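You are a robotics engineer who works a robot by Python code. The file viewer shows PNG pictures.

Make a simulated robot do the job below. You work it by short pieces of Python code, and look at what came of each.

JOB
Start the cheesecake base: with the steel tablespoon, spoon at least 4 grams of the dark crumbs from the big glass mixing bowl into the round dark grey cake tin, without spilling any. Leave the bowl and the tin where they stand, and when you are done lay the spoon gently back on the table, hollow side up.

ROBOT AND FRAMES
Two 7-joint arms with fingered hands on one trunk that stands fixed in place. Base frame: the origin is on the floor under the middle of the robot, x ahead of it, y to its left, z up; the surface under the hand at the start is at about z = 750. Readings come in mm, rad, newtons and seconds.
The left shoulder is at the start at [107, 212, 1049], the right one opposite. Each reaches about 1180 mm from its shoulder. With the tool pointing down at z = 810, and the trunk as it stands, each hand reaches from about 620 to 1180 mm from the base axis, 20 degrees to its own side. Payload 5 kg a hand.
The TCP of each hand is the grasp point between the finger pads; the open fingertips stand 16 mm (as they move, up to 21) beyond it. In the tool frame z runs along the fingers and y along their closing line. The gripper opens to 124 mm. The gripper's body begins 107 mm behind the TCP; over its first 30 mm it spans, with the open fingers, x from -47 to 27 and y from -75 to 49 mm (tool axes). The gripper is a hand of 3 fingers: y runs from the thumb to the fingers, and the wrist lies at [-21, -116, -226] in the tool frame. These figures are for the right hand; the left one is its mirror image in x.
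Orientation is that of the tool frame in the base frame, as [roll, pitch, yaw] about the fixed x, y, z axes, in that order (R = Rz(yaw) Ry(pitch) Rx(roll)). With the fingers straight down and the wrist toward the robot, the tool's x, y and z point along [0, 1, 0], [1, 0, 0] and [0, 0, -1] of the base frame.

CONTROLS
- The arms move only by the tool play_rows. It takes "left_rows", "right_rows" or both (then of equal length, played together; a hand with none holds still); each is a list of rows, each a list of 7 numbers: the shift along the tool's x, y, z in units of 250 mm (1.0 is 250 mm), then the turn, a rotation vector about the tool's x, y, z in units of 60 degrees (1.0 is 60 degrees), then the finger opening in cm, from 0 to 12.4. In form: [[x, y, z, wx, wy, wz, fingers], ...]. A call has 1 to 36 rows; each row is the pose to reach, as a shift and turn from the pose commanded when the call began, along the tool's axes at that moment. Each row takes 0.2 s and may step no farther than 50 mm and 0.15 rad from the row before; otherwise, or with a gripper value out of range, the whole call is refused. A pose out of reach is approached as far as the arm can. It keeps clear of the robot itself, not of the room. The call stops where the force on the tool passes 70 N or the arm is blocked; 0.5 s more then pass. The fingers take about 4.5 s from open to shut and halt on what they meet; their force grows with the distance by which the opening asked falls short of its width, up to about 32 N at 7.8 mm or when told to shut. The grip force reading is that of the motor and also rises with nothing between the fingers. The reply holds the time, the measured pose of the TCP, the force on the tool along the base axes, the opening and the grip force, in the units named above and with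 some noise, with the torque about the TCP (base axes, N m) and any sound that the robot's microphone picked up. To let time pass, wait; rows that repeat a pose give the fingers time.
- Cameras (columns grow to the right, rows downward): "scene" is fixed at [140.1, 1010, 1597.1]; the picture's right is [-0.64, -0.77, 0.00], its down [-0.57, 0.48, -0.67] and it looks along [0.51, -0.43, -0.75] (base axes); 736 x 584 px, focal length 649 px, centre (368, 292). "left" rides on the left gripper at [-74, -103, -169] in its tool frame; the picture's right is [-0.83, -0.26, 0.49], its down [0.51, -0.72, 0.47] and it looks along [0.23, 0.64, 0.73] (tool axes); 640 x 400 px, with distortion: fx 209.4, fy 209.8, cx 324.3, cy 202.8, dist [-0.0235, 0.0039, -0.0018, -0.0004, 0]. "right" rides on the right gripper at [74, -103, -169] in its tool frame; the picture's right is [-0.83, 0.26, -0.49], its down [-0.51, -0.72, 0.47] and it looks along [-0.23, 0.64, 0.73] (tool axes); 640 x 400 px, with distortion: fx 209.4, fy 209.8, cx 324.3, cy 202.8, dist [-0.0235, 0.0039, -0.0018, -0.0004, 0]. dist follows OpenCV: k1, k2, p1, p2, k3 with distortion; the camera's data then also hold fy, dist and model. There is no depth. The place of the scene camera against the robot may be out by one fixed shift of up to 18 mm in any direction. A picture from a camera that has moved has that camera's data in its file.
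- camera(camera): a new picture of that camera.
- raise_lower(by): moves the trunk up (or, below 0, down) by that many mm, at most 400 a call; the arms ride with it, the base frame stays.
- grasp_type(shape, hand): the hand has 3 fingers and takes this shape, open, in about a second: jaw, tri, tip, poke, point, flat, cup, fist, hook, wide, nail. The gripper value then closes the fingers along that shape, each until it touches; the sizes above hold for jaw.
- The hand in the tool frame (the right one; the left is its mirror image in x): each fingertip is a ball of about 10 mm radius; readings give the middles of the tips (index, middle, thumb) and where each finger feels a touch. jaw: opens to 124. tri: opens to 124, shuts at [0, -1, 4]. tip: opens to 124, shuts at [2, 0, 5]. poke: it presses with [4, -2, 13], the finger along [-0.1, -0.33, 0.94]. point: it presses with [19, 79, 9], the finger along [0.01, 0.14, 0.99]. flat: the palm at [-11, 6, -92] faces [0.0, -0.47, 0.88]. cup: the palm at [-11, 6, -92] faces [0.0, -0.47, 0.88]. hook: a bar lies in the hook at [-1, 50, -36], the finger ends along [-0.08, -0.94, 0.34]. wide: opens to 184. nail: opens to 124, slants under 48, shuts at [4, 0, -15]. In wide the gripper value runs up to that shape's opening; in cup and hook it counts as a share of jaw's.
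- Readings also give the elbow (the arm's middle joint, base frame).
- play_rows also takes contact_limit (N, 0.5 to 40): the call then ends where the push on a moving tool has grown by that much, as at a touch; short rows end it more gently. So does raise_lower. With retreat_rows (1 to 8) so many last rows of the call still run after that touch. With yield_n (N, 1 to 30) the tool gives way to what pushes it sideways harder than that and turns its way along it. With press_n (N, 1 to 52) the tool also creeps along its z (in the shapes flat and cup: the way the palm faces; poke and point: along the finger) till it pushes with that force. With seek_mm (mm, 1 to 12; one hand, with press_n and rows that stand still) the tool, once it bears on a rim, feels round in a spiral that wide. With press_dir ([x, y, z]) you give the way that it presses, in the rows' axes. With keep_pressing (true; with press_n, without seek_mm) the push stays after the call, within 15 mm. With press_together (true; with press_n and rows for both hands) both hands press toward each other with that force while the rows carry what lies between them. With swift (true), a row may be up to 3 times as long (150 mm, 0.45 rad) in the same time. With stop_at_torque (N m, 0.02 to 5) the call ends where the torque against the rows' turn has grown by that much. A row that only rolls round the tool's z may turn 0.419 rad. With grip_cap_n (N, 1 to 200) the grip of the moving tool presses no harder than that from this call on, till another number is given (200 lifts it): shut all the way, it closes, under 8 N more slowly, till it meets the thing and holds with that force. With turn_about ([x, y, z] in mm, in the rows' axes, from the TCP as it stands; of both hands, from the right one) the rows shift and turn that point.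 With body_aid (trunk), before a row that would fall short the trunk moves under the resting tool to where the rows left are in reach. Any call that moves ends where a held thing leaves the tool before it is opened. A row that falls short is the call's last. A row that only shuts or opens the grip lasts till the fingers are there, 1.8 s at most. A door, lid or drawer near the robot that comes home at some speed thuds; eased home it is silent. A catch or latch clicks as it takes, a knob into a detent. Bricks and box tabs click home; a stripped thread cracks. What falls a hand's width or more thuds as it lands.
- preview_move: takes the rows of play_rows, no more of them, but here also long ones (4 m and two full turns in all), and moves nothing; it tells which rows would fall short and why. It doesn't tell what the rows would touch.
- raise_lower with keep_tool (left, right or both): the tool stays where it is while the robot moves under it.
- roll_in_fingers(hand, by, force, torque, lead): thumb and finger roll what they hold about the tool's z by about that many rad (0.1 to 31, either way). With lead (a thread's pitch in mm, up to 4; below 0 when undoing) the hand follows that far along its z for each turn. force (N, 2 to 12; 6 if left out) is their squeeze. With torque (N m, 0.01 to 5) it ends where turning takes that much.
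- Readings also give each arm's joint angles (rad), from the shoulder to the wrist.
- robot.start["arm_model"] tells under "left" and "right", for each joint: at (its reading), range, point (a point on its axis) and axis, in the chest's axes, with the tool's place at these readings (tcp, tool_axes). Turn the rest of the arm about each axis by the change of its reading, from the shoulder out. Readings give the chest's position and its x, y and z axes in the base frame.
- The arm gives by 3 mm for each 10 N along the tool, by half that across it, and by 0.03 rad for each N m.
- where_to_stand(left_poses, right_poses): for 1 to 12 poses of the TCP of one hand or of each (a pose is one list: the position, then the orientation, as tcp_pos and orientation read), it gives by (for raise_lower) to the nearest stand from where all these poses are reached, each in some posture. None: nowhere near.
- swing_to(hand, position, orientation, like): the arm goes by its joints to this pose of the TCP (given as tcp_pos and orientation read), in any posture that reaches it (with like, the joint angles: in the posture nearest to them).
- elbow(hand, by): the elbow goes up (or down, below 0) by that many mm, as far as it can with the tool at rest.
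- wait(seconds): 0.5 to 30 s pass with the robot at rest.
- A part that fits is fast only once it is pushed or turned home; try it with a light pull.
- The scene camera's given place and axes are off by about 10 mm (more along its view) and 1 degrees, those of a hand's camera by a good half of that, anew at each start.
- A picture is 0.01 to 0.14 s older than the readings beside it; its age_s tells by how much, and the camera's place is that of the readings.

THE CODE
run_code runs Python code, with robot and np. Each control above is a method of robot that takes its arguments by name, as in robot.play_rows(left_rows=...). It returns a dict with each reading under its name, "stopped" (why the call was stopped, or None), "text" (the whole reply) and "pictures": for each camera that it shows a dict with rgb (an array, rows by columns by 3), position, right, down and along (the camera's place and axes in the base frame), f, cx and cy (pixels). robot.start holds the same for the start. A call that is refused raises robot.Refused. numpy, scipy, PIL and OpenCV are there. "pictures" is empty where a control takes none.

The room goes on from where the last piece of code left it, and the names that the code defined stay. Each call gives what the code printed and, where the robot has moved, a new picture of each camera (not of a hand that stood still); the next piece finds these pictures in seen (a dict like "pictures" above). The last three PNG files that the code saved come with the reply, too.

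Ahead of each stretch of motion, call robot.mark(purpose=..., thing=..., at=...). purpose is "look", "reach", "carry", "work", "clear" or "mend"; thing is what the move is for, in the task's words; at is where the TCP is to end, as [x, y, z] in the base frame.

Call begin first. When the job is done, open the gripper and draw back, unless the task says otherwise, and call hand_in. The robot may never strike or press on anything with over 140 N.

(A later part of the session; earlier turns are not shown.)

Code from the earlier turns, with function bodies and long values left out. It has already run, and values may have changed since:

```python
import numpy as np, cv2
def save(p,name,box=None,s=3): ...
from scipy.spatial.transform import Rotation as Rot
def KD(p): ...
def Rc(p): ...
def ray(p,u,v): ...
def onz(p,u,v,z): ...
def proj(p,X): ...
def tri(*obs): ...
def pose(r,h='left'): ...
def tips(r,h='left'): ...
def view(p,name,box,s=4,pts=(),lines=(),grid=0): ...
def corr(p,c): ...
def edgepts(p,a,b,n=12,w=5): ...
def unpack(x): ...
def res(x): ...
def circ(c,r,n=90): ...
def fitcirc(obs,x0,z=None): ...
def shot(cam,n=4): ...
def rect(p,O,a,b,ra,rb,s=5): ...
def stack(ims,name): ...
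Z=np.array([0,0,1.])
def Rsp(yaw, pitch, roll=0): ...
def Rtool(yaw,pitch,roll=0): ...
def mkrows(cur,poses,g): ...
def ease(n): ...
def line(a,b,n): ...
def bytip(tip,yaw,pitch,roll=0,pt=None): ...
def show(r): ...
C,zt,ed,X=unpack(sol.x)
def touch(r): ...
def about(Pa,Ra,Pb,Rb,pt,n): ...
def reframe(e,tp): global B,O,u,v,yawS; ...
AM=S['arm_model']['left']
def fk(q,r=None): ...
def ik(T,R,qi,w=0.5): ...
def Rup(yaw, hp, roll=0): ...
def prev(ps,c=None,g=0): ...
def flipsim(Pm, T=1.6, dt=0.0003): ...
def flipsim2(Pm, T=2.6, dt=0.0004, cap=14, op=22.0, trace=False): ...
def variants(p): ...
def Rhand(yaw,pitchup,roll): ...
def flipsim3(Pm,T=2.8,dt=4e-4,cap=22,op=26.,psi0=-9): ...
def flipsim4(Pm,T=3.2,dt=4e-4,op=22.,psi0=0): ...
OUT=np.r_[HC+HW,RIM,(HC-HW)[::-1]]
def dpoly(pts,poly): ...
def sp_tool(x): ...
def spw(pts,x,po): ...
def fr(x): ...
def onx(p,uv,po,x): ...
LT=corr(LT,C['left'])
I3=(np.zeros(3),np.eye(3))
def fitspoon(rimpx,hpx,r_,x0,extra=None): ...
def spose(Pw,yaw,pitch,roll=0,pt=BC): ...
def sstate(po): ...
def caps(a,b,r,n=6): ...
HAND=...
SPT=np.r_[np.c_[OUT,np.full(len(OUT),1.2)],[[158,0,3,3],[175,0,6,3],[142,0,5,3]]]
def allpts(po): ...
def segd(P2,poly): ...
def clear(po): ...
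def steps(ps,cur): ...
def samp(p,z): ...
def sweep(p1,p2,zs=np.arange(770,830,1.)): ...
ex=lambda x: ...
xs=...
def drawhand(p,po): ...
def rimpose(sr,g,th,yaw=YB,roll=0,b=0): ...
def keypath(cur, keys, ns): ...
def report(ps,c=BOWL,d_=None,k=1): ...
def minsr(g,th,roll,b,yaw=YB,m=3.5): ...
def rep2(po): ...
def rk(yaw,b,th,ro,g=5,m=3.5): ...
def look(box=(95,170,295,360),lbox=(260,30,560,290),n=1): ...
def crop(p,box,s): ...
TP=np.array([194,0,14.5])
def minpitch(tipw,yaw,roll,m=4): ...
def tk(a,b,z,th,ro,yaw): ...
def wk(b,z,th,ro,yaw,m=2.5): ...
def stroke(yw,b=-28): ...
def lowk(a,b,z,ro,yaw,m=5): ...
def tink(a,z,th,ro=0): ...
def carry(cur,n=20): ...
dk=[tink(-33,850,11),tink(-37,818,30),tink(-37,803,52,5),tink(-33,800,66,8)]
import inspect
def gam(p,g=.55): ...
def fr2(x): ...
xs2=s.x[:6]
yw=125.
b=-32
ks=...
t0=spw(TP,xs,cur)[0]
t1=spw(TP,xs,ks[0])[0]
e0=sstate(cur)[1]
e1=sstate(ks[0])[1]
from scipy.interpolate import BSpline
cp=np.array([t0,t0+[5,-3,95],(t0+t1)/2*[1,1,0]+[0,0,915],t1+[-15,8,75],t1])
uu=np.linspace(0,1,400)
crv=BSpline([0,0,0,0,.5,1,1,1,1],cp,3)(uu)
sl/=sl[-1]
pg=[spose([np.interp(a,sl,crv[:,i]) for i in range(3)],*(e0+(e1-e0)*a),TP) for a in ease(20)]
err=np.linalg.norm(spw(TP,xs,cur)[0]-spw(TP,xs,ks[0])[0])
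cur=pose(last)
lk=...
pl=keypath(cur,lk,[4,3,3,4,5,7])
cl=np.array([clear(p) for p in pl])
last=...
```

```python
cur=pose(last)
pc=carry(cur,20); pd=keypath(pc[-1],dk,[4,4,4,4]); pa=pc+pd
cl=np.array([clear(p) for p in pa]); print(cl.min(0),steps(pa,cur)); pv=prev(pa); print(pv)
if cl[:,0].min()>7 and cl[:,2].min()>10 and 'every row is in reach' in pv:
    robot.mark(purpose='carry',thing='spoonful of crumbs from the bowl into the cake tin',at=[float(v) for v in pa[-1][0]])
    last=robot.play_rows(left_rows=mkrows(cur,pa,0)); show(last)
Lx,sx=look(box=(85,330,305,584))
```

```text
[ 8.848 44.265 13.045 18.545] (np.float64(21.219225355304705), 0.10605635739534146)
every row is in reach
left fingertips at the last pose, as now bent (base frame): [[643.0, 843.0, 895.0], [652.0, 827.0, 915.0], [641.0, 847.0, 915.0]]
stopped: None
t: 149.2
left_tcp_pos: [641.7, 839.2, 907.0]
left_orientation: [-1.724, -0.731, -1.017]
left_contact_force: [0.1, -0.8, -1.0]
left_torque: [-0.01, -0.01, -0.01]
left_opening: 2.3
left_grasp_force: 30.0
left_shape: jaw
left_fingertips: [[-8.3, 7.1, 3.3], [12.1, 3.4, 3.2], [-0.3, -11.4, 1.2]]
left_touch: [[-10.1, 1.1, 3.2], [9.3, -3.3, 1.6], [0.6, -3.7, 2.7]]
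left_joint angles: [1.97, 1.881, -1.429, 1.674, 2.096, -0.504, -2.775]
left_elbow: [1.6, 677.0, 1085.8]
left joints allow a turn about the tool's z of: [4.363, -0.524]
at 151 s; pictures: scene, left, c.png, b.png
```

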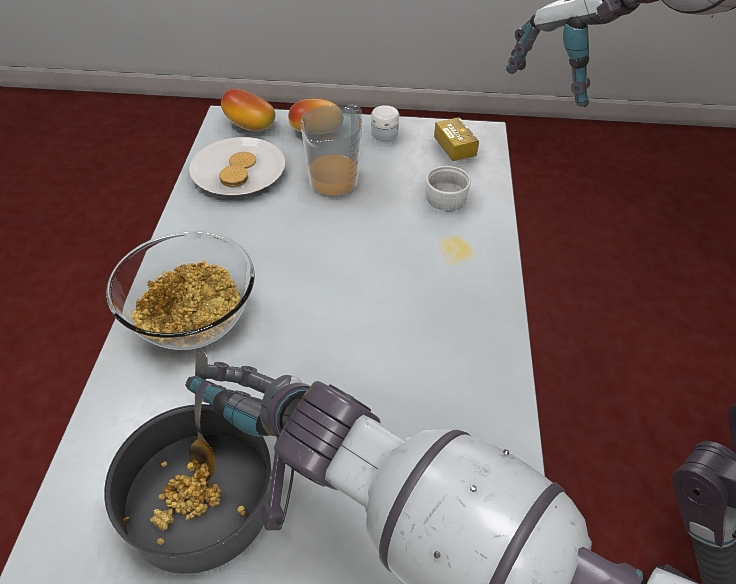

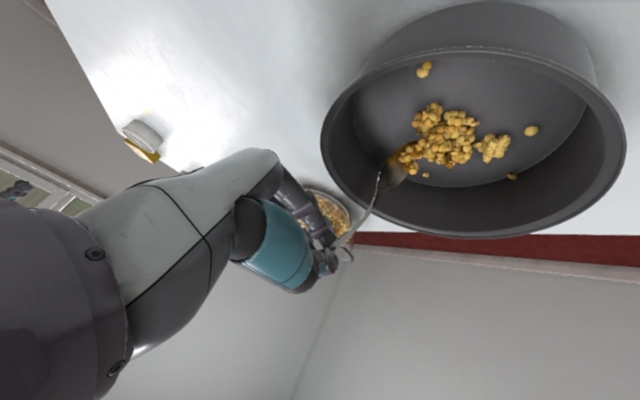

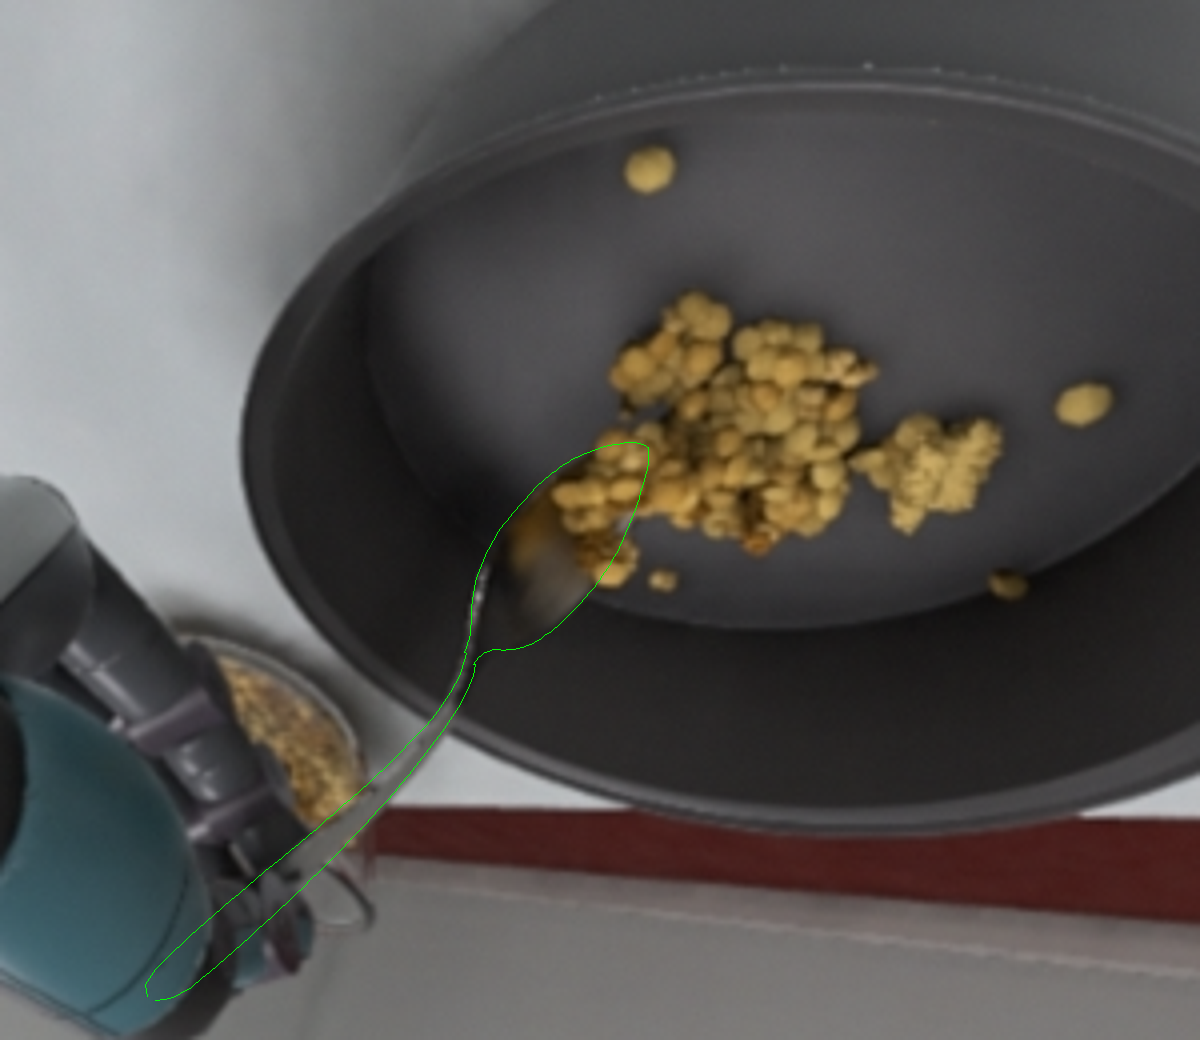

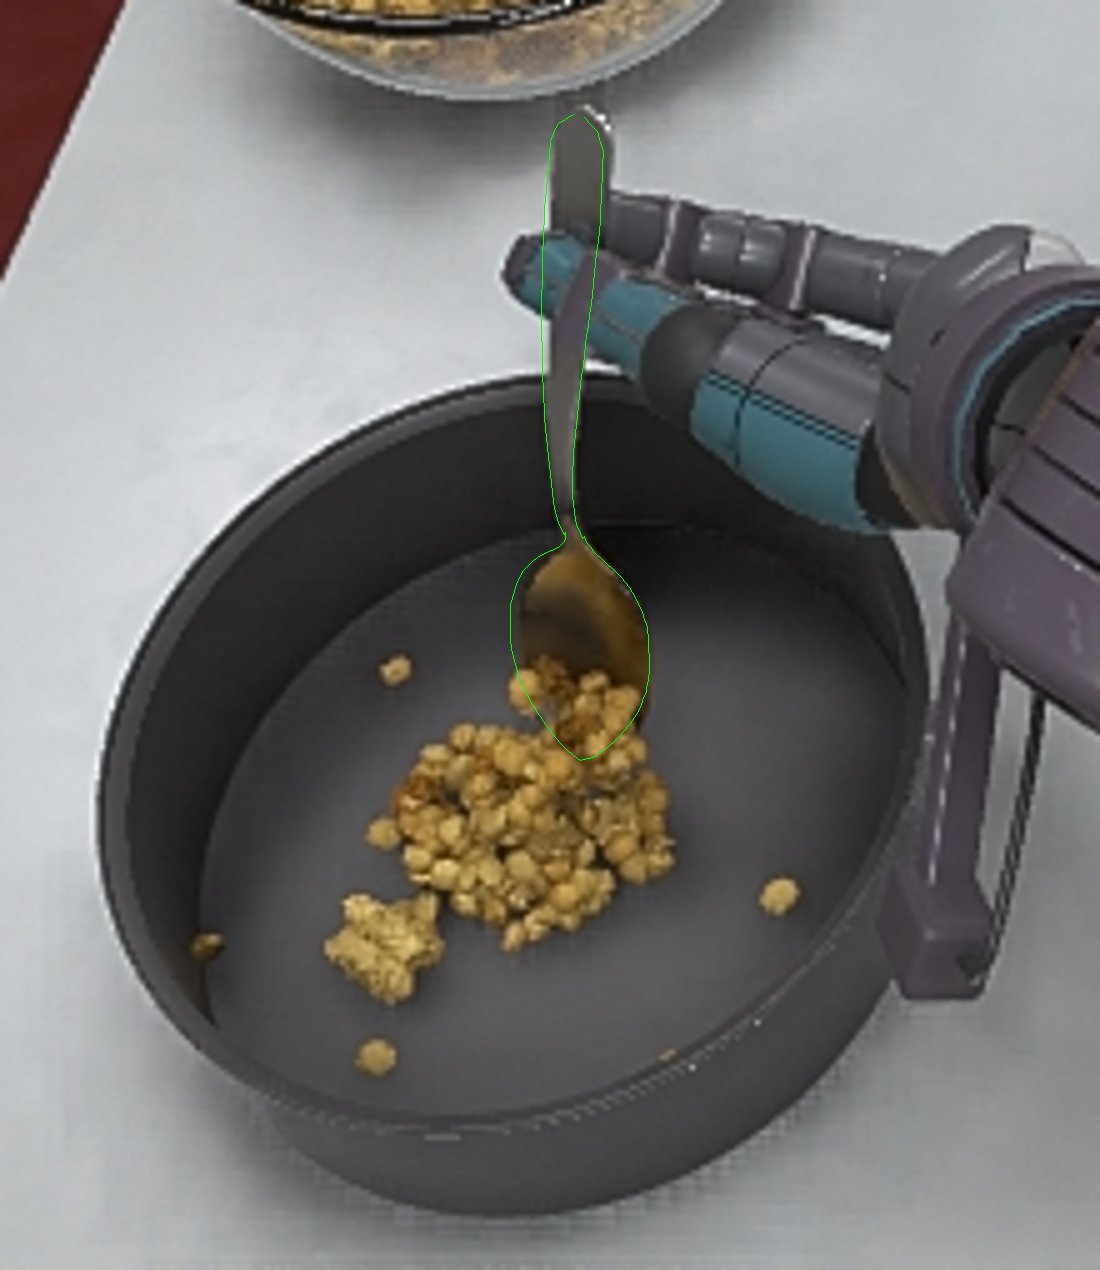

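```python
Lx=shot('left',3); sx=shot('scene',3); qS=corr(sx,C['scene'])
view(gam(Lx,.7),'a.png',(340,90,520,230),6)
view(gam(sx,.7),'b.png',(140,420,260,550),7)
for k in [tink(-33,800,66,8),tink(-35,808,78,8),tink(-35,812,86,8),tink(-25,812,86,8),tink(-35,812,86,20)]:
    print(k[0].round(0),clear(k).round(0),spw(TP,xs,k)[0].round(0),(k[0]+k[1]@[-74,-103,-169]).round(0),(k[0]+k[1]@[21,-116,-226]).round(0))
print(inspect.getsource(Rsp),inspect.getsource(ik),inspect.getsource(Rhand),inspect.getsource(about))
print([j['range'] for j in robot.start['arm_model']['left']['joints']] if 'joints' in robot.start['arm_model']['left'] else robot.start['arm_model']['left'])
```

```text
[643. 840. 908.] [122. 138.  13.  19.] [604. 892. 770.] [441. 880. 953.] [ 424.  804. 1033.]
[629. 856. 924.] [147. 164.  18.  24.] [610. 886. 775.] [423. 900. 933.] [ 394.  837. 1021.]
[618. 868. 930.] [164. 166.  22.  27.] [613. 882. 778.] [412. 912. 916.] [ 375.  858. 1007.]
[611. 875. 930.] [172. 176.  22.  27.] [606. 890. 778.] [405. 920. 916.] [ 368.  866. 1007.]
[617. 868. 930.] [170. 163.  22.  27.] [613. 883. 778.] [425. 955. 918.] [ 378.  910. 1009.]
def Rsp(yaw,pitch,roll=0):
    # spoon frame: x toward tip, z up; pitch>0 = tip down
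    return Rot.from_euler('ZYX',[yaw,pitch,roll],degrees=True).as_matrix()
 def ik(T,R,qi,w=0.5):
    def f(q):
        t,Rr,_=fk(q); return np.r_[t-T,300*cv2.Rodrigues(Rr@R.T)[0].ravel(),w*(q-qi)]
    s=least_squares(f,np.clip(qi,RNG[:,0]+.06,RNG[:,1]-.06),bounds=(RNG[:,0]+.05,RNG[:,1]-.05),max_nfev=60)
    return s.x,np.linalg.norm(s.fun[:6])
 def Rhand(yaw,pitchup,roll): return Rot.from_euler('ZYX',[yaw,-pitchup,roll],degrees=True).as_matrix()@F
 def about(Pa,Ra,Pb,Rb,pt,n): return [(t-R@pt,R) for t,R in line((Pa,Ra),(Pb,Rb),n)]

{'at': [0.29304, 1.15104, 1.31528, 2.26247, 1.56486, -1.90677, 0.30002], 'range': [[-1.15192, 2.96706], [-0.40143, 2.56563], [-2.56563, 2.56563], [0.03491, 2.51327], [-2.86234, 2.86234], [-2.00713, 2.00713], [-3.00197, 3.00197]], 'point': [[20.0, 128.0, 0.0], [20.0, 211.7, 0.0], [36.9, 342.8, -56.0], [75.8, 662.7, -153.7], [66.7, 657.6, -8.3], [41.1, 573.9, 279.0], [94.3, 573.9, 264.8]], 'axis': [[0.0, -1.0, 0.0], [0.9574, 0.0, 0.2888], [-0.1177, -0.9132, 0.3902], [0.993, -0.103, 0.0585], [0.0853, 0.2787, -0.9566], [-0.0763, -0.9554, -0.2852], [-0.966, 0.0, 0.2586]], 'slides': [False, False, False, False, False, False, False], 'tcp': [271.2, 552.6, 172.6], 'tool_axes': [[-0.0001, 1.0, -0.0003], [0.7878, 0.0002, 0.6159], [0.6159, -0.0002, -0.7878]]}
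at 156 s; pictures: a.png, b.png
```

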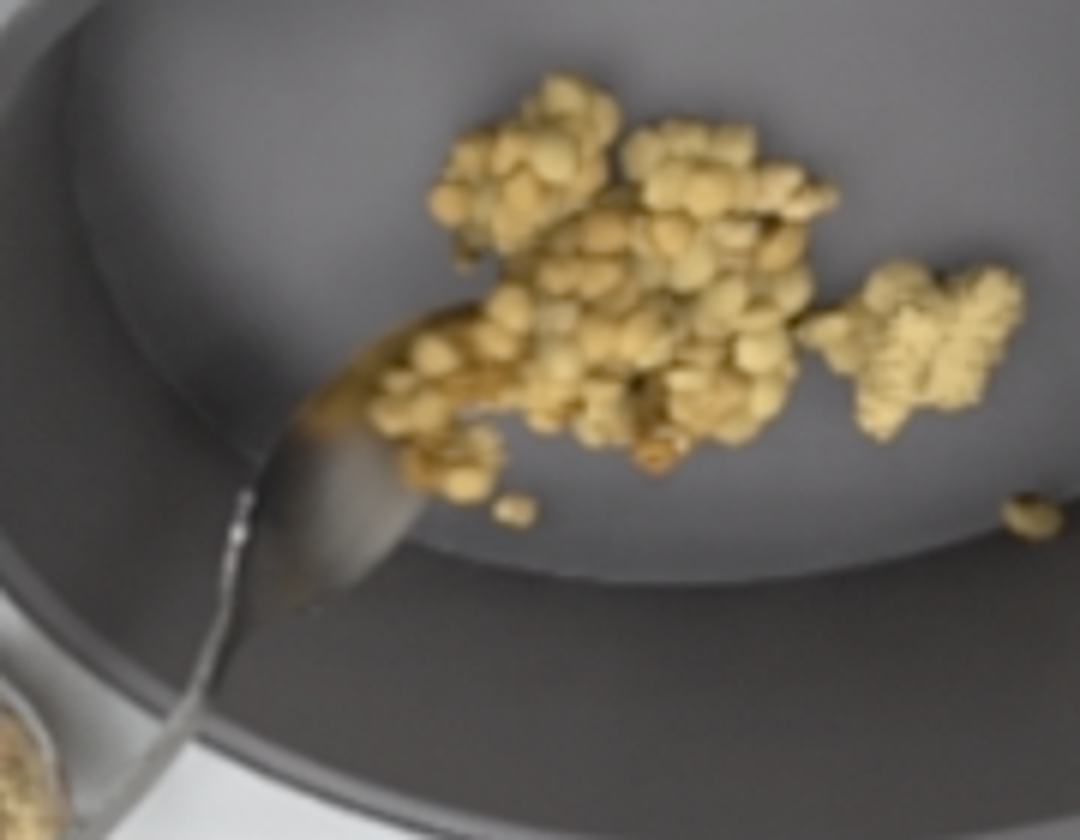

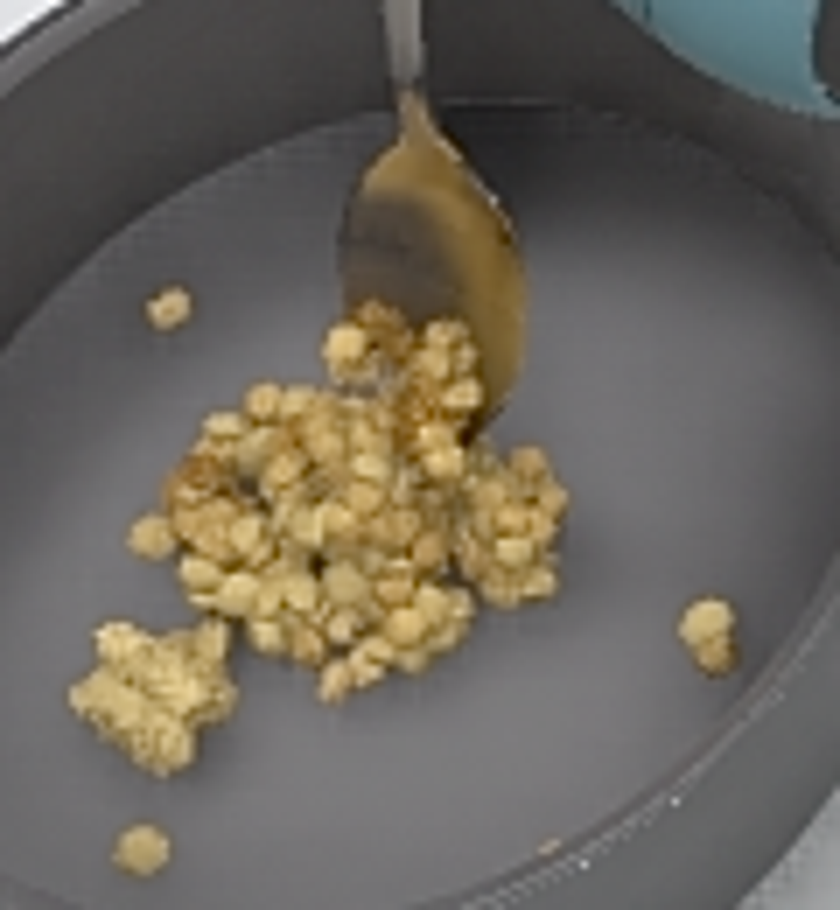

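```python
cur=pose(last)
pt_=keypath(cur,[tink(-38,820,88,8)],[8]); print(np.array([clear(p) for p in pt_]).min(0),steps(pt_,cur)); pv=prev(pt_); print(pv)
if 'every row is in reach' in pv:
    robot.mark(purpose='work',thing='tip the last crumbs off the tablespoon into the cake tin',at=[float(v) for v in pt_[-1][0]])
    last=robot.play_rows(left_rows=mkrows(cur,pt_,0)); show(last)
Lx=shot('left',3); sx=shot('scene',3); qS=corr(sx,C['scene'])
view(gam(Lx,.7),'a.png',(340,90,520,230),6)
view(gam(sx,.7),'b.png',(140,420,260,550),7)
```

```text
[124.893 141.169  13.413  18.913] (np.float64(9.245296864219542), 0.07118335857171505)
every row is in reach
left fingertips at the last pose, as now bent (base frame): [[623.0, 868.0, 928.0], [625.0, 860.0, 951.0], [616.0, 879.0, 943.0]]
stopped: None
t: 158.2
left_tcp_pos: [616.8, 868.9, 937.7]
left_orientation: [-1.581, -1.112, -1.137]
left_contact_force: [-1.5, 0.0, -0.5]
left_torque: [-0.03, 0.03, -0.02]
left_opening: 1.2
left_grasp_force: 30.4
left_shape: jaw
left_fingertips: [[-7.5, 6.9, 4.2], [16.0, 3.8, 2.7], [-0.3, -11.4, 1.2]]
left_touch: [[-8.4, 0.7, 3.2], [15.1, -3.2, 2.4], [0.9, -4.2, 3.7]]
left_joint angles: [2.58, 1.951, -1.838, 1.567, 2.45, -0.627, -3.009]
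left_elbow: [-23.6, 670.5, 990.8]
left joints allow a turn about the tool's z of: [3.491, -0.524]
at 159 s; pictures: scene, left, a.png, b.png
```

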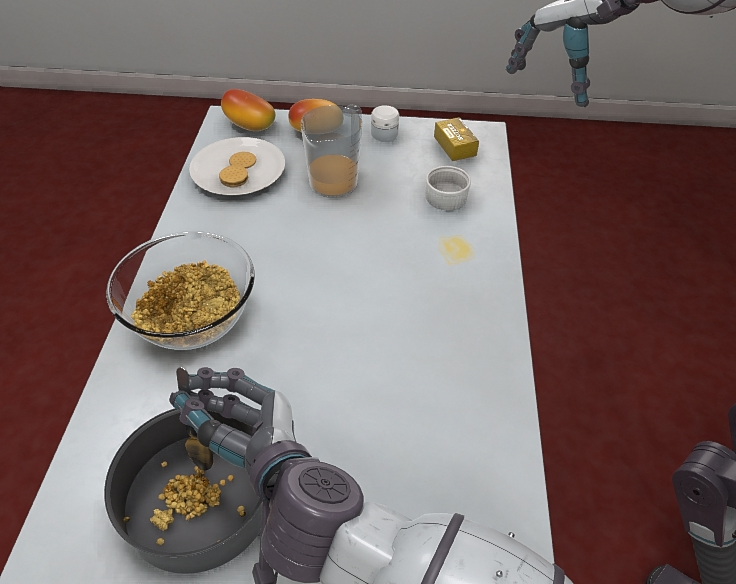

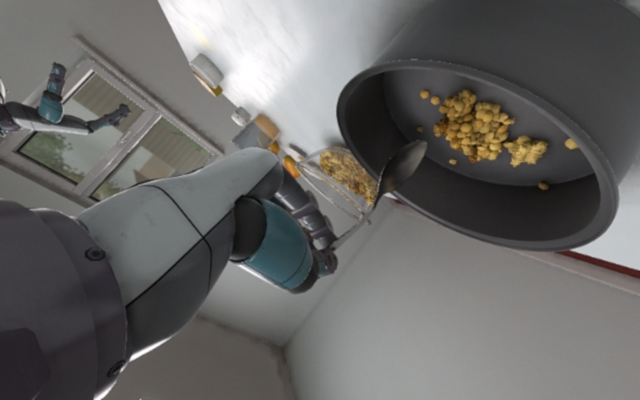

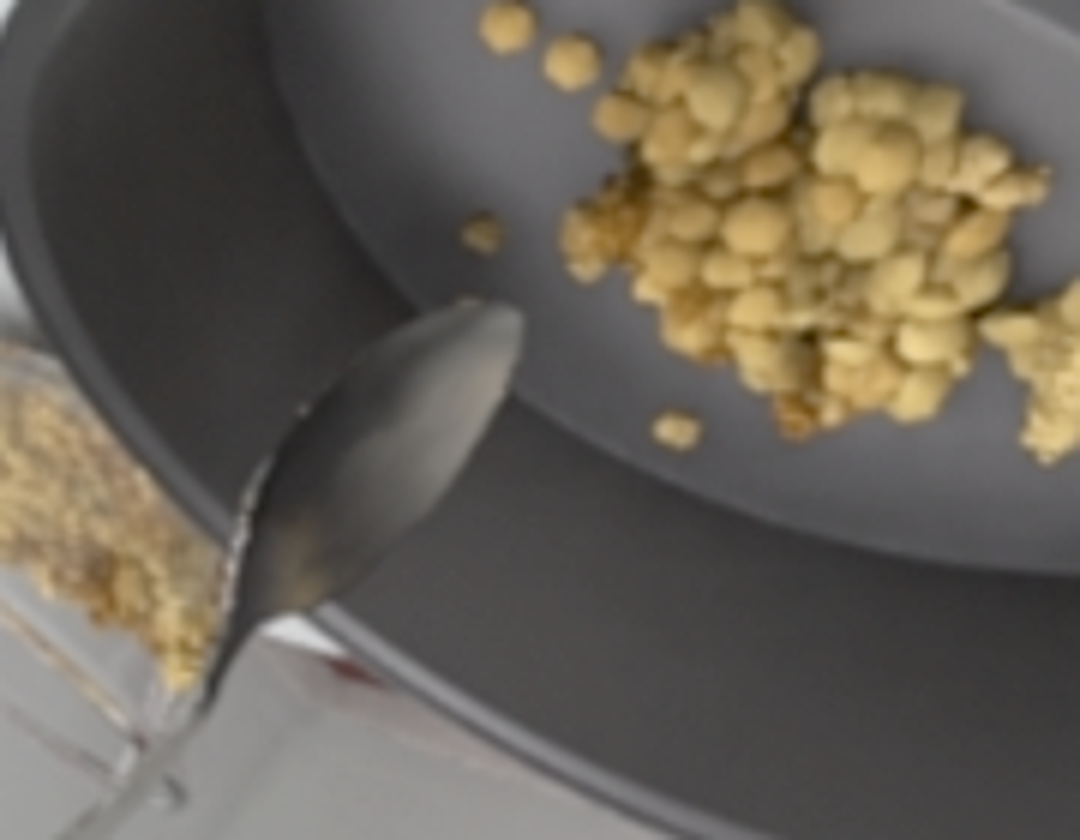

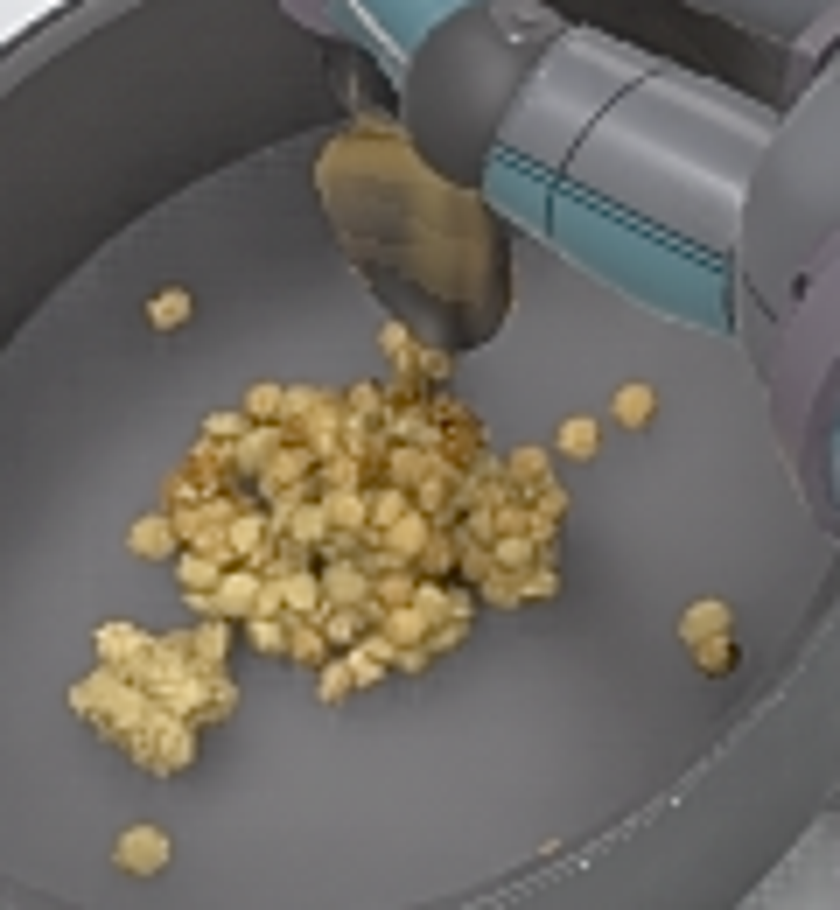

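```python
s0=robot.start['pictures']['scene']; q0=corr(s0,C['scene'])
view(s0,'a.png',(270,170,500,320),5,grid=20)
Lx=shot('left',8)
view(gam(Lx),'b.png',(315,130,445,260),9,grid=10,lines=[proj(LT,spw(OUT,xs2,I3))])
print(SPT.round(1).tolist())
```

```text
[[0.0, 1.5, 1.2, 1.2], [1.5, 3.5, 1.5, 1.2], [3.0, 5.5, 1.8, 1.2], [5.0, 6.2, 2.2, 1.2], [8.0, 7.3, 2.8, 1.2], [12.0, 7.4, 3.6, 1.2], [14.8, 7.5, 4.2, 1.2], [17.6, 7.6, 4.8, 1.2], [20.4, 7.7, 5.4, 1.2], [23.2, 7.7, 5.9, 1.2], [26.0, 7.8, 6.5, 1.2], [28.8, 7.7, 7.1, 1.2], [31.6, 7.6, 7.7, 1.2], [34.4, 7.5, 8.3, 1.2], [37.2, 7.4, 8.9, 1.2], [39.9, 7.3, 9.5, 1.2], [42.7, 7.2, 10.1, 1.2], [45.5, 7.1, 10.7, 1.2], [48.3, 6.9, 11.2, 1.2], [51.1, 6.7, 11.8, 1.2], [53.9, 6.5, 12.5, 1.2], [56.7, 6.3, 13.0, 1.2], [59.5, 6.1, 13.6, 1.2], [62.3, 5.9, 14.1, 1.2], [65.1, 5.7, 14.6, 1.2], [67.9, 5.5, 15.0, 1.2], [70.7, 5.3, 15.5, 1.2], [73.5, 5.1, 15.9, 1.2], [76.3, 4.9, 16.3, 1.2], [79.1, 4.7, 16.7, 1.2], [81.9, 4.5, 17.0, 1.2], [84.7, 4.2, 17.3, 1.2], [87.5, 4.0, 17.5, 1.2], [90.3, 3.8, 17.7, 1.2], [93.1, 3.6, 17.8, 1.2], [95.8, 3.3, 17.9, 1.2], [98.6, 3.1, 18.0, 1.2], [101.4, 3.0, 18.0, 1.2], [104.2, 2.9, 17.8, 1.2], [107.0, 2.9, 17.4, 1.2], [109.8, 2.8, 17.0, 1.2], [112.6, 2.8, 16.4, 1.2], [115.4, 2.7, 15.5, 1.2], [118.2, 2.7, 14.2, 1.2], [121.0, 2.6, 12.8, 1.2], [121.0, 2.8, 12.0, 1.2], [122.2, 2.9, 11.7, 1.2], [123.3, 3.3, 11.5, 1.2], [124.5, 3.8, 11.2, 1.2], [125.7, 4.4, 11.0, 1.2], [126.8, 5.4, 10.7, 1.2], [128.0, 6.5, 10.5, 1.2], [129.2, 8.0, 10.6, 1.2], [130.4, 9.7, 10.6, 1.2], [131.5, 11.1, 10.7, 1.2], [132.7, 12.4, 10.8, 1.2], [133.9, 13.5, 10.9, 1.2], [135.0, 14.5, 10.9, 1.2], [136.2, 15.4, 11.0, 1.2], [137.4, 16.2, 11.1, 1.2], [138.5, 16.8, 11.1, 1.2], [139.7, 17.4, 11.2, 1.2], [140.9, 17.8, 11.3, 1.2], [142.1, 18.3, 11.4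, 1.2], [143.2, 18.7, 11.4, 1.2], [144.4, 19.1, 11.5, 1.2], [145.6, 19.5, 11.6, 1.2], [146.7, 19.7, 11.6, 1.2], [147.9, 20.0, 11.7, 1.2], [149.1, 20.1, 11.8, 1.2], [150.2, 20.2, 11.8, 1.2], [151.4, 20.2, 11.9, 1.2], [152.6, 20.3, 12.0, 1.2], [153.7, 20.3, 12.1, 1.2], [154.9, 20.3, 12.1, 1.2], [156.1, 20.4, 12.2, 1.2], [157.3, 20.4, 12.3, 1.2], [158.4, 20.4, 12.3, 1.2], [159.6, 20.4, 12.4, 1.2], [160.8, 20.4, 12.5, 1.2], [161.9, 20.3, 12.6, 1.2], [163.1, 20.2, 12.6, 1.2], [164.3, 20.0, 12.7, 1.2], [165.4, 19.7, 12.8, 1.2], [166.6, 19.5, 12.8, 1.2], [167.8, 19.2, 12.9, 1.2], [168.9, 18.9, 13.0, 1.2], [170.1, 18.6, 13.1, 1.2], [171.3, 18.2, 13.1, 1.2], [172.5, 17.8, 13.2, 1.2], [173.6, 17.3, 13.3, 1.2], [174.8, 16.7, 13.3, 1.2], [176.0, 16.1, 13.4, 1.2], [177.1, 15.5, 13.5, 1.2], [178.3, 14.8, 13.5, 1.2], [179.5, 14.1, 13.6, 1.2], [180.6, 13.4, 13.7, 1.2], [181.8, 12.7, 13.8, 1.2], [183.0, 11.8, 13.8, 1.2], [184.2, 11.0, 13.9, 1.2], [185.3, 10.0, 14.0, 1.2], [186.5, 9.1, 14.0, 1.2], [187.7, 8.1, 14.1, 1.2], [188.8, 7.1, 14.2, 1.2], [190.0, 6.0, 14.3, 1.2], [191.0, 5.0, 14.3, 1.2], [192.0, 3.8, 14.4, 1.2], [193.0, 2.1, 14.4, 1.2], [193.6, 0.9, 14.5, 1.2], [194.0, 0.0, 14.5, 1.2], [194.0, -0.0, 14.5, 1.2], [193.6, -0.9, 14.5, 1.2], [193.0, -2.1, 14.4, 1.2], [192.0, -3.8, 14.4, 1.2], [191.0, -5.0, 14.3, 1.2], [190.0, -6.0, 14.3, 1.2], [188.8, -7.1, 14.2, 1.2], [187.7, -8.1, 14.1, 1.2], [186.5, -9.1, 14.0, 1.2], [185.3, -10.0, 14.0, 1.2], [184.2, -11.0, 13.9, 1.2], [183.0, -11.8, 13.8, 1.2], [181.8, -12.7, 13.8, 1.2], [180.6, -13.4, 13.7, 1.2], [179.5, -14.1, 13.6, 1.2], [178.3, -14.8, 13.5, 1.2], [177.1, -15.5, 13.5, 1.2], [176.0, -16.1, 13.4, 1.2], [174.8, -16.7, 13.3, 1.2], [173.6, -17.3, 13.3, 1.2], [172.5, -17.8, 13.2, 1.2], [171.3, -18.2, 13.1, 1.2], [170.1, -18.6, 13.1,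 1.2], [168.9, -18.9, 13.0, 1.2], [167.8, -19.2, 12.9, 1.2], [166.6, -19.5, 12.8, 1.2], [165.4, -19.7, 12.8, 1.2], [164.3, -20.0, 12.7, 1.2], [163.1, -20.2, 12.6, 1.2], [161.9, -20.3, 12.6, 1.2], [160.8, -20.4, 12.5, 1.2], [159.6, -20.4, 12.4, 1.2], [158.4, -20.4, 12.3, 1.2], [157.3, -20.4, 12.3, 1.2], [156.1, -20.4, 12.2, 1.2], [154.9, -20.3, 12.1, 1.2], [153.7, -20.3, 12.1, 1.2], [152.6, -20.3, 12.0, 1.2], [151.4, -20.2, 11.9, 1.2], [150.2, -20.2, 11.8, 1.2], [149.1, -20.1, 11.8, 1.2], [147.9, -20.0, 11.7, 1.2], [146.7, -19.7, 11.6, 1.2], [145.6, -19.5, 11.6, 1.2], [144.4, -19.1, 11.5, 1.2], [143.2, -18.7, 11.4, 1.2], [142.1, -18.3, 11.4, 1.2], [140.9, -17.8, 11.3, 1.2], [139.7, -17.4, 11.2, 1.2], [138.5, -16.8, 11.1, 1.2], [137.4, -16.2, 11.1, 1.2], [136.2, -15.4, 11.0, 1.2], [135.0, -14.5, 10.9, 1.2], [133.9, -13.5, 10.9, 1.2], [132.7, -12.4, 10.8, 1.2], [131.5, -11.1, 10.7, 1.2], [130.4, -9.7, 10.6, 1.2], [129.2, -8.0, 10.6, 1.2], [128.0, -6.5, 10.5, 1.2], [126.8, -5.4, 10.7, 1.2], [125.7, -4.4, 11.0, 1.2], [124.5, -3.8, 11.2, 1.2], [123.3, -3.3, 11.5, 1.2], [122.2, -2.9, 11.7, 1.2], [121.0, -2.8, 12.0, 1.2], [121.0, -2.6, 12.8, 1.2], [118.2, -2.7, 14.2, 1.2], [115.4, -2.7, 15.5, 1.2], [112.6, -2.8, 16.4, 1.2], [109.8, -2.8, 17.0, 1.2], [107.0, -2.9, 17.4, 1.2], [104.2, -2.9, 17.8, 1.2], [101.4, -3.0, 18.0, 1.2], [98.6, -3.1, 18.0, 1.2], [95.8, -3.3, 17.9, 1.2], [93.1, -3.6, 17.8, 1.2], [90.3, -3.8, 17.7, 1.2], [87.5, -4.0, 17.5, 1.2], [84.7, -4.2, 17.3, 1.2], [81.9, -4.5, 17.0, 1.2], [79.1, -4.7, 16.7, 1.2], [76.3, -4.9, 16.3, 1.2], [73.5, -5.1, 15.9, 1.2], [70.7, -5.3, 15.5, 1.2], [67.9, -5.5, 15.0, 1.2], [65.1, -5.7, 14.6, 1.2], [62.3, -5.9, 14.1, 1.2], [59.5, -6.1, 13.6, 1.2], [56.7, -6.3, 13.0, 1.2], [53.9, -6.5, 12.5, 1.2], [51.1, -6.7, 11.8, 1.2], [48.3, -6.9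, 11.2, 1.2], [45.5, -7.1, 10.7, 1.2], [42.7, -7.2, 10.1, 1.2], [39.9, -7.3, 9.5, 1.2], [37.2, -7.4, 8.9, 1.2], [34.4, -7.5, 8.3, 1.2], [31.6, -7.6, 7.7, 1.2], [28.8, -7.7, 7.1, 1.2], [26.0, -7.8, 6.5, 1.2], [23.2, -7.7, 5.9, 1.2], [20.4, -7.7, 5.4, 1.2], [17.6, -7.6, 4.8, 1.2], [14.8, -7.5, 4.2, 1.2], [12.0, -7.4, 3.6, 1.2], [8.0, -7.3, 2.8, 1.2], [5.0, -6.2, 2.2, 1.2], [3.0, -5.5, 1.8, 1.2], [1.5, -3.5, 1.5, 1.2], [0.0, -1.5, 1.2, 1.2], [158.0, 0.0, 3.0, 3.0], [175.0, 0.0, 6.0, 3.0], [142.0, 0.0, 5.0, 3.0]]
at 159 s; pictures: a.png, b.png
```

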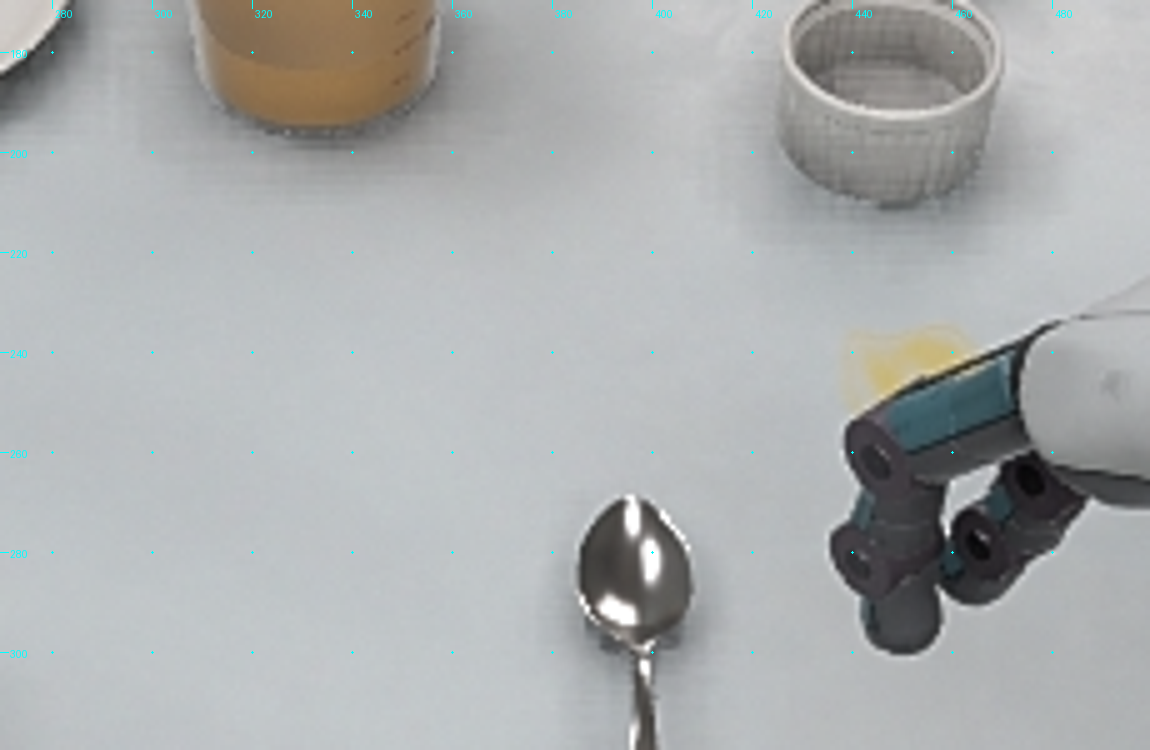

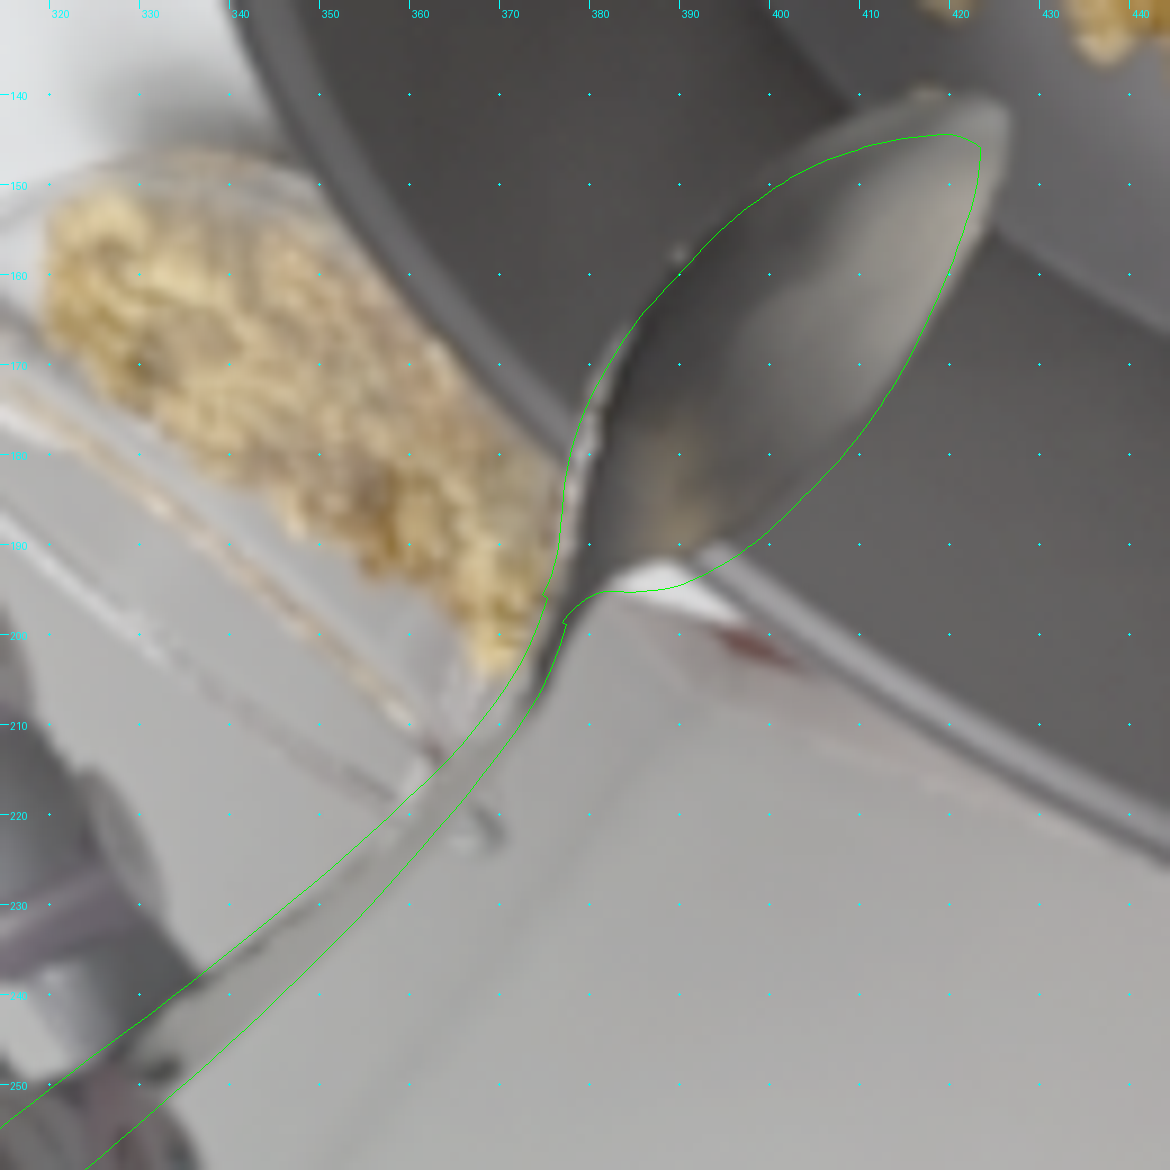

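```python
qStart=q0; q0=np.array(AM['at'])
print('fk check',fk(np.array(last['left_joint angles']))[0],last['left_tcp_pos'])
rimL=np.array([(426.5,142),(425.5,150),(423.5,155),(417,166),(409,178),(400,186),(393,190.5),(386,192.3),(377.5,186),(379,177),(383,167),(391,157),(400,149),(409,143),(421,140)],float)
hL=np.array([(335,244),(349,231.5),(362,219.5),(370,210.5),(375.5,201)],float)
xs3=fitspoon(rimL,hL,last,xs2)
xs_old=xs.copy(); xs=xs3; ts,Rs=sp_tool(xs)
T0=np.ravel(onz(qStart,395.7,268.5,764.5)); N0=np.ravel(onz(qStart,398.7,319,767.5)); dd=(T0-N0); y0=np.degrees(np.arctan2(dd[1],dd[0])); print(T0,N0,y0)
for ro in (80,60,50,45,40,35,30,25):
  for th in (0,1.5,3):
    po=spose([*T0[:2],770],y0,th,ro,TP); X_,r_=allpts(po); h=X_[:,2]-r_; nh=len(HAND); m0=h.min()
    hs=h[nh:]-m0; print(ro,th,'hand',(h[:nh].min()-m0).round(1),h[:nh].argmin(),'end',hs[SPT[:,0]<30].min().round(1),'bowl',hs[SPT[:,0]>125].min().round(1),'com drop',(spw([105,0,9],xs,po)[0][2]-m0-9).round(1),'tcp',(po[0]+(750-m0)*Z).round(0),'z',po[1][:,2].round(2))
```

```text
fk check [617.082 868.078 936.857] [616.8, 868.9, 937.7]
[  1.959  -1.713   1.39   10.574  -6.343 -14.317] [ 0.1 -0.7 -0.6  0.6 -0.   0.6  0.5  0.4 -0.3 -0.1 -0.5 -0.2  0.4  0.   0.3 -0.  -0.2  0.4  0.5  0.1 -0.7 -0.5  1.7 -0.6 -0.1 -0.7 -0.7 -0.6  0.5]
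touch in spoon [[51.5, -2.3, 11.0], [28.2, -0.2, 6.3], [41.0, -2.6, 12.1]]
[736.365 411.12  764.5  ] [643.372 488.645 767.5  ] -39.816538440758386
80 0 hand 8.1 0 end 11.2 bowl 0.0 com drop 11.7 tcp [624. 512. 772.] z [-0.06 -0.02 -1.  ]
80 1.5 hand 10.9 0 end 14.9 bowl 0.0 com drop 13.1 tcp [624. 512. 775.] z [-0.08 -0.01 -1.  ]
80 3 hand 13.7 0 end 18.4 bowl 0.0 com drop 14.6 tcp [625. 512. 778.] z [-0.1   0.01 -1.  ]
60 0 hand 2.0 18 end 6.7 bowl 0.0 com drop 8.3 tcp [624. 512. 768.] z [-0.27 -0.28 -0.92]
60 1.5 hand 5.3 18 end 10.5 bowl 0.0 com drop 9.6 tcp [624. 512. 771.] z [-0.29 -0.27 -0.92]
60 3 hand 8.6 18 end 14.5 bowl 0.0 com drop 11.0 tcp [624. 512. 774.] z [-0.31 -0.25 -0.92]
50 0 hand 0.0 24 end 8.4 bowl 4.3 com drop 10.1 tcp [624. 511. 770.] z [-0.37 -0.4  -0.84]
50 1.5 hand 0.0 24 end 9.1 bowl 1.3 com drop 8.4 tcp [624. 511. 770.] z [-0.39 -0.39 -0.84]
50 3 hand 1.9 24 end 11.8 bowl 0.0 com drop 8.5 tcp [624. 511. 772.] z [-0.41 -0.37 -0.83]
45 0 hand 0.0 24 end 10.7 bowl 8.0 com drop 12.5 tcp [624. 511. 772.] z [-0.42 -0.46 -0.79]
45 1.5 hand 0.0 24 end 11.5 bowl 5.0 com drop 10.7 tcp [624. 511. 772.] z [-0.43 -0.44 -0.79]
45 3 hand 0.0 24 end 12.2 bowl 1.9 com drop 8.9 tcp [624. 511. 772.] z [-0.45 -0.43 -0.78]
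40 0 hand 0.0 24 end 13.1 bowl 11.7 com drop 14.7 tcp [624. 511. 775.] z [-0.46 -0.51 -0.73]
40 1.5 hand 0.0 24 end 13.8 bowl 8.7 com drop 12.9 tcp [624. 511. 774.] z [-0.47 -0.49 -0.73]
40 3 hand 0.0 24 end 14.6 bowl 5.6 com drop 11.1 tcp [624. 511. 774.] z [-0.49 -0.48 -0.73]
35 0 hand 0.0 24 end 15.4 bowl 15.4 com drop 16.9 tcp [624. 511. 777.] z [-0.5  -0.55 -0.67]
35 1.5 hand 0.0 24 end 16.2 bowl 12.4 com drop 15.1 tcp [623. 511. 776.] z [-0.51 -0.54 -0.67]
35 3 hand 0.0 24 end 16.9 bowl 9.3 com drop 13.3 tcp [624. 511. 776.] z [-0.53 -0.53 -0.66]
30 0 hand 0.0 30 end 18.6 bowl 20.0 com drop 19.8 tcp [623. 511. 780.] z [-0.53 -0.6  -0.6 ]
30 1.5 hand 0.0 30 end 19.6 bowl 17.2 com drop 18.2 tcp [623. 511. 780.] z [-0.55 -0.59 -0.6 ]
30 3 hand 0.0 30 end 20.5 bowl 14.4 com drop 16.7 tcp [623. 511. 780.] z [-0.56 -0.58 -0.6 ]
25 0 hand 0.0 30 end 23.8 bowl 25.4 com drop 24.8 tcp [623. 510. 784.] z [-0.57 -0.63 -0.53]
25 1.5 hand 0.0 30 end 24.9 bowl 22.4 com drop 23.2 tcp [623. 510. 784.] z [-0.58 -0.62 -0.53]
25 3 hand 0.0 30 end 25.8 bowl 19.4 com drop 21.7 tcp [623. 510. 784.] z [-0.59 -0.62 -0.53]
at 159 s; pictures: none, as the robot has not moved
```

```python
cur=pose(last); qc=np.array(last['left_joint angles'])
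def settle(po,gap=0):
    X_,r_=allpts(po); return (po[0]+(750+gap-(X_[:,2]-r_).min())*Z,po[1])
YF=-46.
mid0=T0-95*Rsp(y0,0)[:,0]
pf=settle(spose([*(mid0[:2]+8*np.array([np.cos(np.radians(YF+90)),np.sin(np.radians(YF+90))])),770],YF,3,50,np.array([99,0,12.])))
pab=(pf[0]+18*Z,pf[1]); print(pf[0])
for qi in ([1.8,1.2,-1,1.8,1.5,-1.5,.5],[1.5,1.5,-.5,2,1.5,-1.7,0],list(q0)):
    qf,e=ik(*pab,np.array(qi,float)); print(qf.round(2),round(e,1),fk(qf)[2][3].round(0))
qf,e=ik(*pab,np.array([1.5,1.5,-.5,2,1.5,-1.7,0.]))
for a in np.linspace(0,1,11):
    t,R,pts=fk(qc+(qf-qc)*a); print(t.round(0),sstate((t,R))[1].round(0),spw(TP,xs,(t,R))[0].round(0),clear((t,R)).round(0),pts[3].round(0))
```

```text
[632.928 519.657 771.763]
[ 1.66  1.42 -0.94  1.77  1.54 -1.49  0.76] 0.0 [ 202.  680. 1011.]
[ 1.35  1.37 -0.58  1.77  1.48 -1.58  0.75] 0.0 [205. 676. 978.]
[ 0.12  1.87  0.31  1.77  1.83 -1.14  0.72] 0.0 [ 215.  666. 1158.]
[617. 868. 937.] [137.  85.  16.] [605. 883. 787.] [169. 170.  31.  36.] [-25. 668. 990.]
[633. 827. 935.] [-148.   74.   92.] [597. 811. 790.] [147. 147.  -4.  38.] [  -5.  676. 1017.]
[644. 785. 925.] [-140.   59.   98.] [581. 740. 795.] [127. 135.  40.  44.] [  19.  682. 1038.]
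[648. 742. 910.] [-136.   43.   97.] [565. 671. 806.] [112. 116.  91.  53.] [  46.  687. 1053.]
[647. 701. 894.] [-131.   28.   93.] [556. 606. 821.] [106. 102. 108.  64.] [  74.  690. 1061.]
[643. 663. 877.] [-124.   16.   87.] [558. 545. 835.] [113. 103. 132.  73.] [ 103.  691. 1062.]
[637. 627. 861.] [-113.    6.   79.] [574. 491. 845.] [124. 117. 150.  77.] [ 130.  690. 1057.]
[633. 593. 845.] [-99.   0.  70.] [604. 445. 845.] [128. 141. 170.  74.] [ 155.  689. 1045.]
[631. 563. 829.] [-83.  -2.  62.] [644. 413. 835.] [119. 169. 194.  62.] [ 177.  686. 1027.]
[631. 538. 810.] [-65.  -1.  55.] [690. 399. 814.] [115. 196. 220.  42.] [ 193.  681. 1004.]
[633. 520. 790.] [-46.   3.  50.] [734. 408. 784.] [118. 221. 212.  18.] [205. 676. 978.]
at 159 s; pictures: none, as the robot has not moved
```

```python
N=36
tt=np.linspace(0,1,1001); ss=lambda x:(lambda u:u*u*(3-2*u))(np.clip(x,0,1))
v=ss((tt-.03)/.17)*ss((1-tt)/.16); aa=np.cumsum(v); aa/=aa[-1]
off=cur[0]-fk(qc)[0]; dR=Rot.from_matrix(cur[1]@fk(qc)[1].T).as_rotvec()
pw=[]
for k in range(1,N+1):
    t_=k/N; a=np.interp(t_,tt,aa); t,R,_=fk(qc+(qf-qc)*a)
    R=Rot.from_rotvec(dR*(1-a)).as_matrix()@Rot.from_matrix(R).as_matrix()
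    pw.append((t+off*(1-a)+Z*70*ss(t_/.17)*(1-ss((t_-.17)/.55)),R))
pw[-1]=pab
for p in pw[::2]+[pw[-1]]: print(p[0].round(0),spw(TP,xs,p)[0].round(0),clear(p).round(0))
print(np.array([clear(p) for p in pw]).min(0),steps(pw,cur)); print(prev(pw))
```

```text
[617. 869. 943.] [605. 884. 793.] [173. 171.  37.  42.]
[618. 867. 972.] [605. 880. 822.] [185. 170.  61.  71.]
[ 624.  854. 1002.] [603. 857. 853.] [196. 165.  58. 102.]
[ 633.  828. 1005.] [597. 813. 860.] [190. 154.  38. 109.]
[641. 799. 995.] [586. 763. 860.] [174. 150.  51. 108.]
[646. 769. 980.] [575. 714. 859.] [158. 154.  83. 107.]
[648. 740. 960.] [564. 667. 858.] [144. 150. 116. 105.]
[647. 712. 939.] [557. 622. 858.] [130. 132. 133. 102.]
[645. 684. 916.] [555. 579. 858.] [121. 117. 135.  98.]
[642. 658. 895.] [559. 538. 857.] [121. 111. 144.  93.]
[638. 633. 875.] [570. 500. 855.] [124. 116. 150.  88.]
[635. 609. 857.] [588. 466. 851.] [127. 129. 160.  81.]
[632. 587. 843.] [611. 438. 845.] [128. 147. 174.  73.]
[631. 566. 831.] [639. 416. 837.] [120. 166. 191.  64.]
[631. 548. 818.] [670. 403. 824.] [116. 185. 209.  51.]
[631. 532. 805.] [702. 399. 807.] [115. 203. 219.  36.]
[632. 523. 794.] [725. 404. 791.] [116. 216. 214.  24.]
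[633. 520. 790.] [733. 408. 785.] [118. 221. 212.  18.]
[633. 520. 790.] [734. 408. 784.] [118. 221. 212.  18.]
[114.686 111.386  36.601  18.   ] (np.float64(17.815752833954), 0.11643690028485235)
every row is in reach
left fingertips at the last pose, as now bent (base frame): [[641.0, 513.0, 785.0], [629.0, 534.0, 785.0], [625.0, 515.0, 796.0]]
at 159 s; pictures: scene
```

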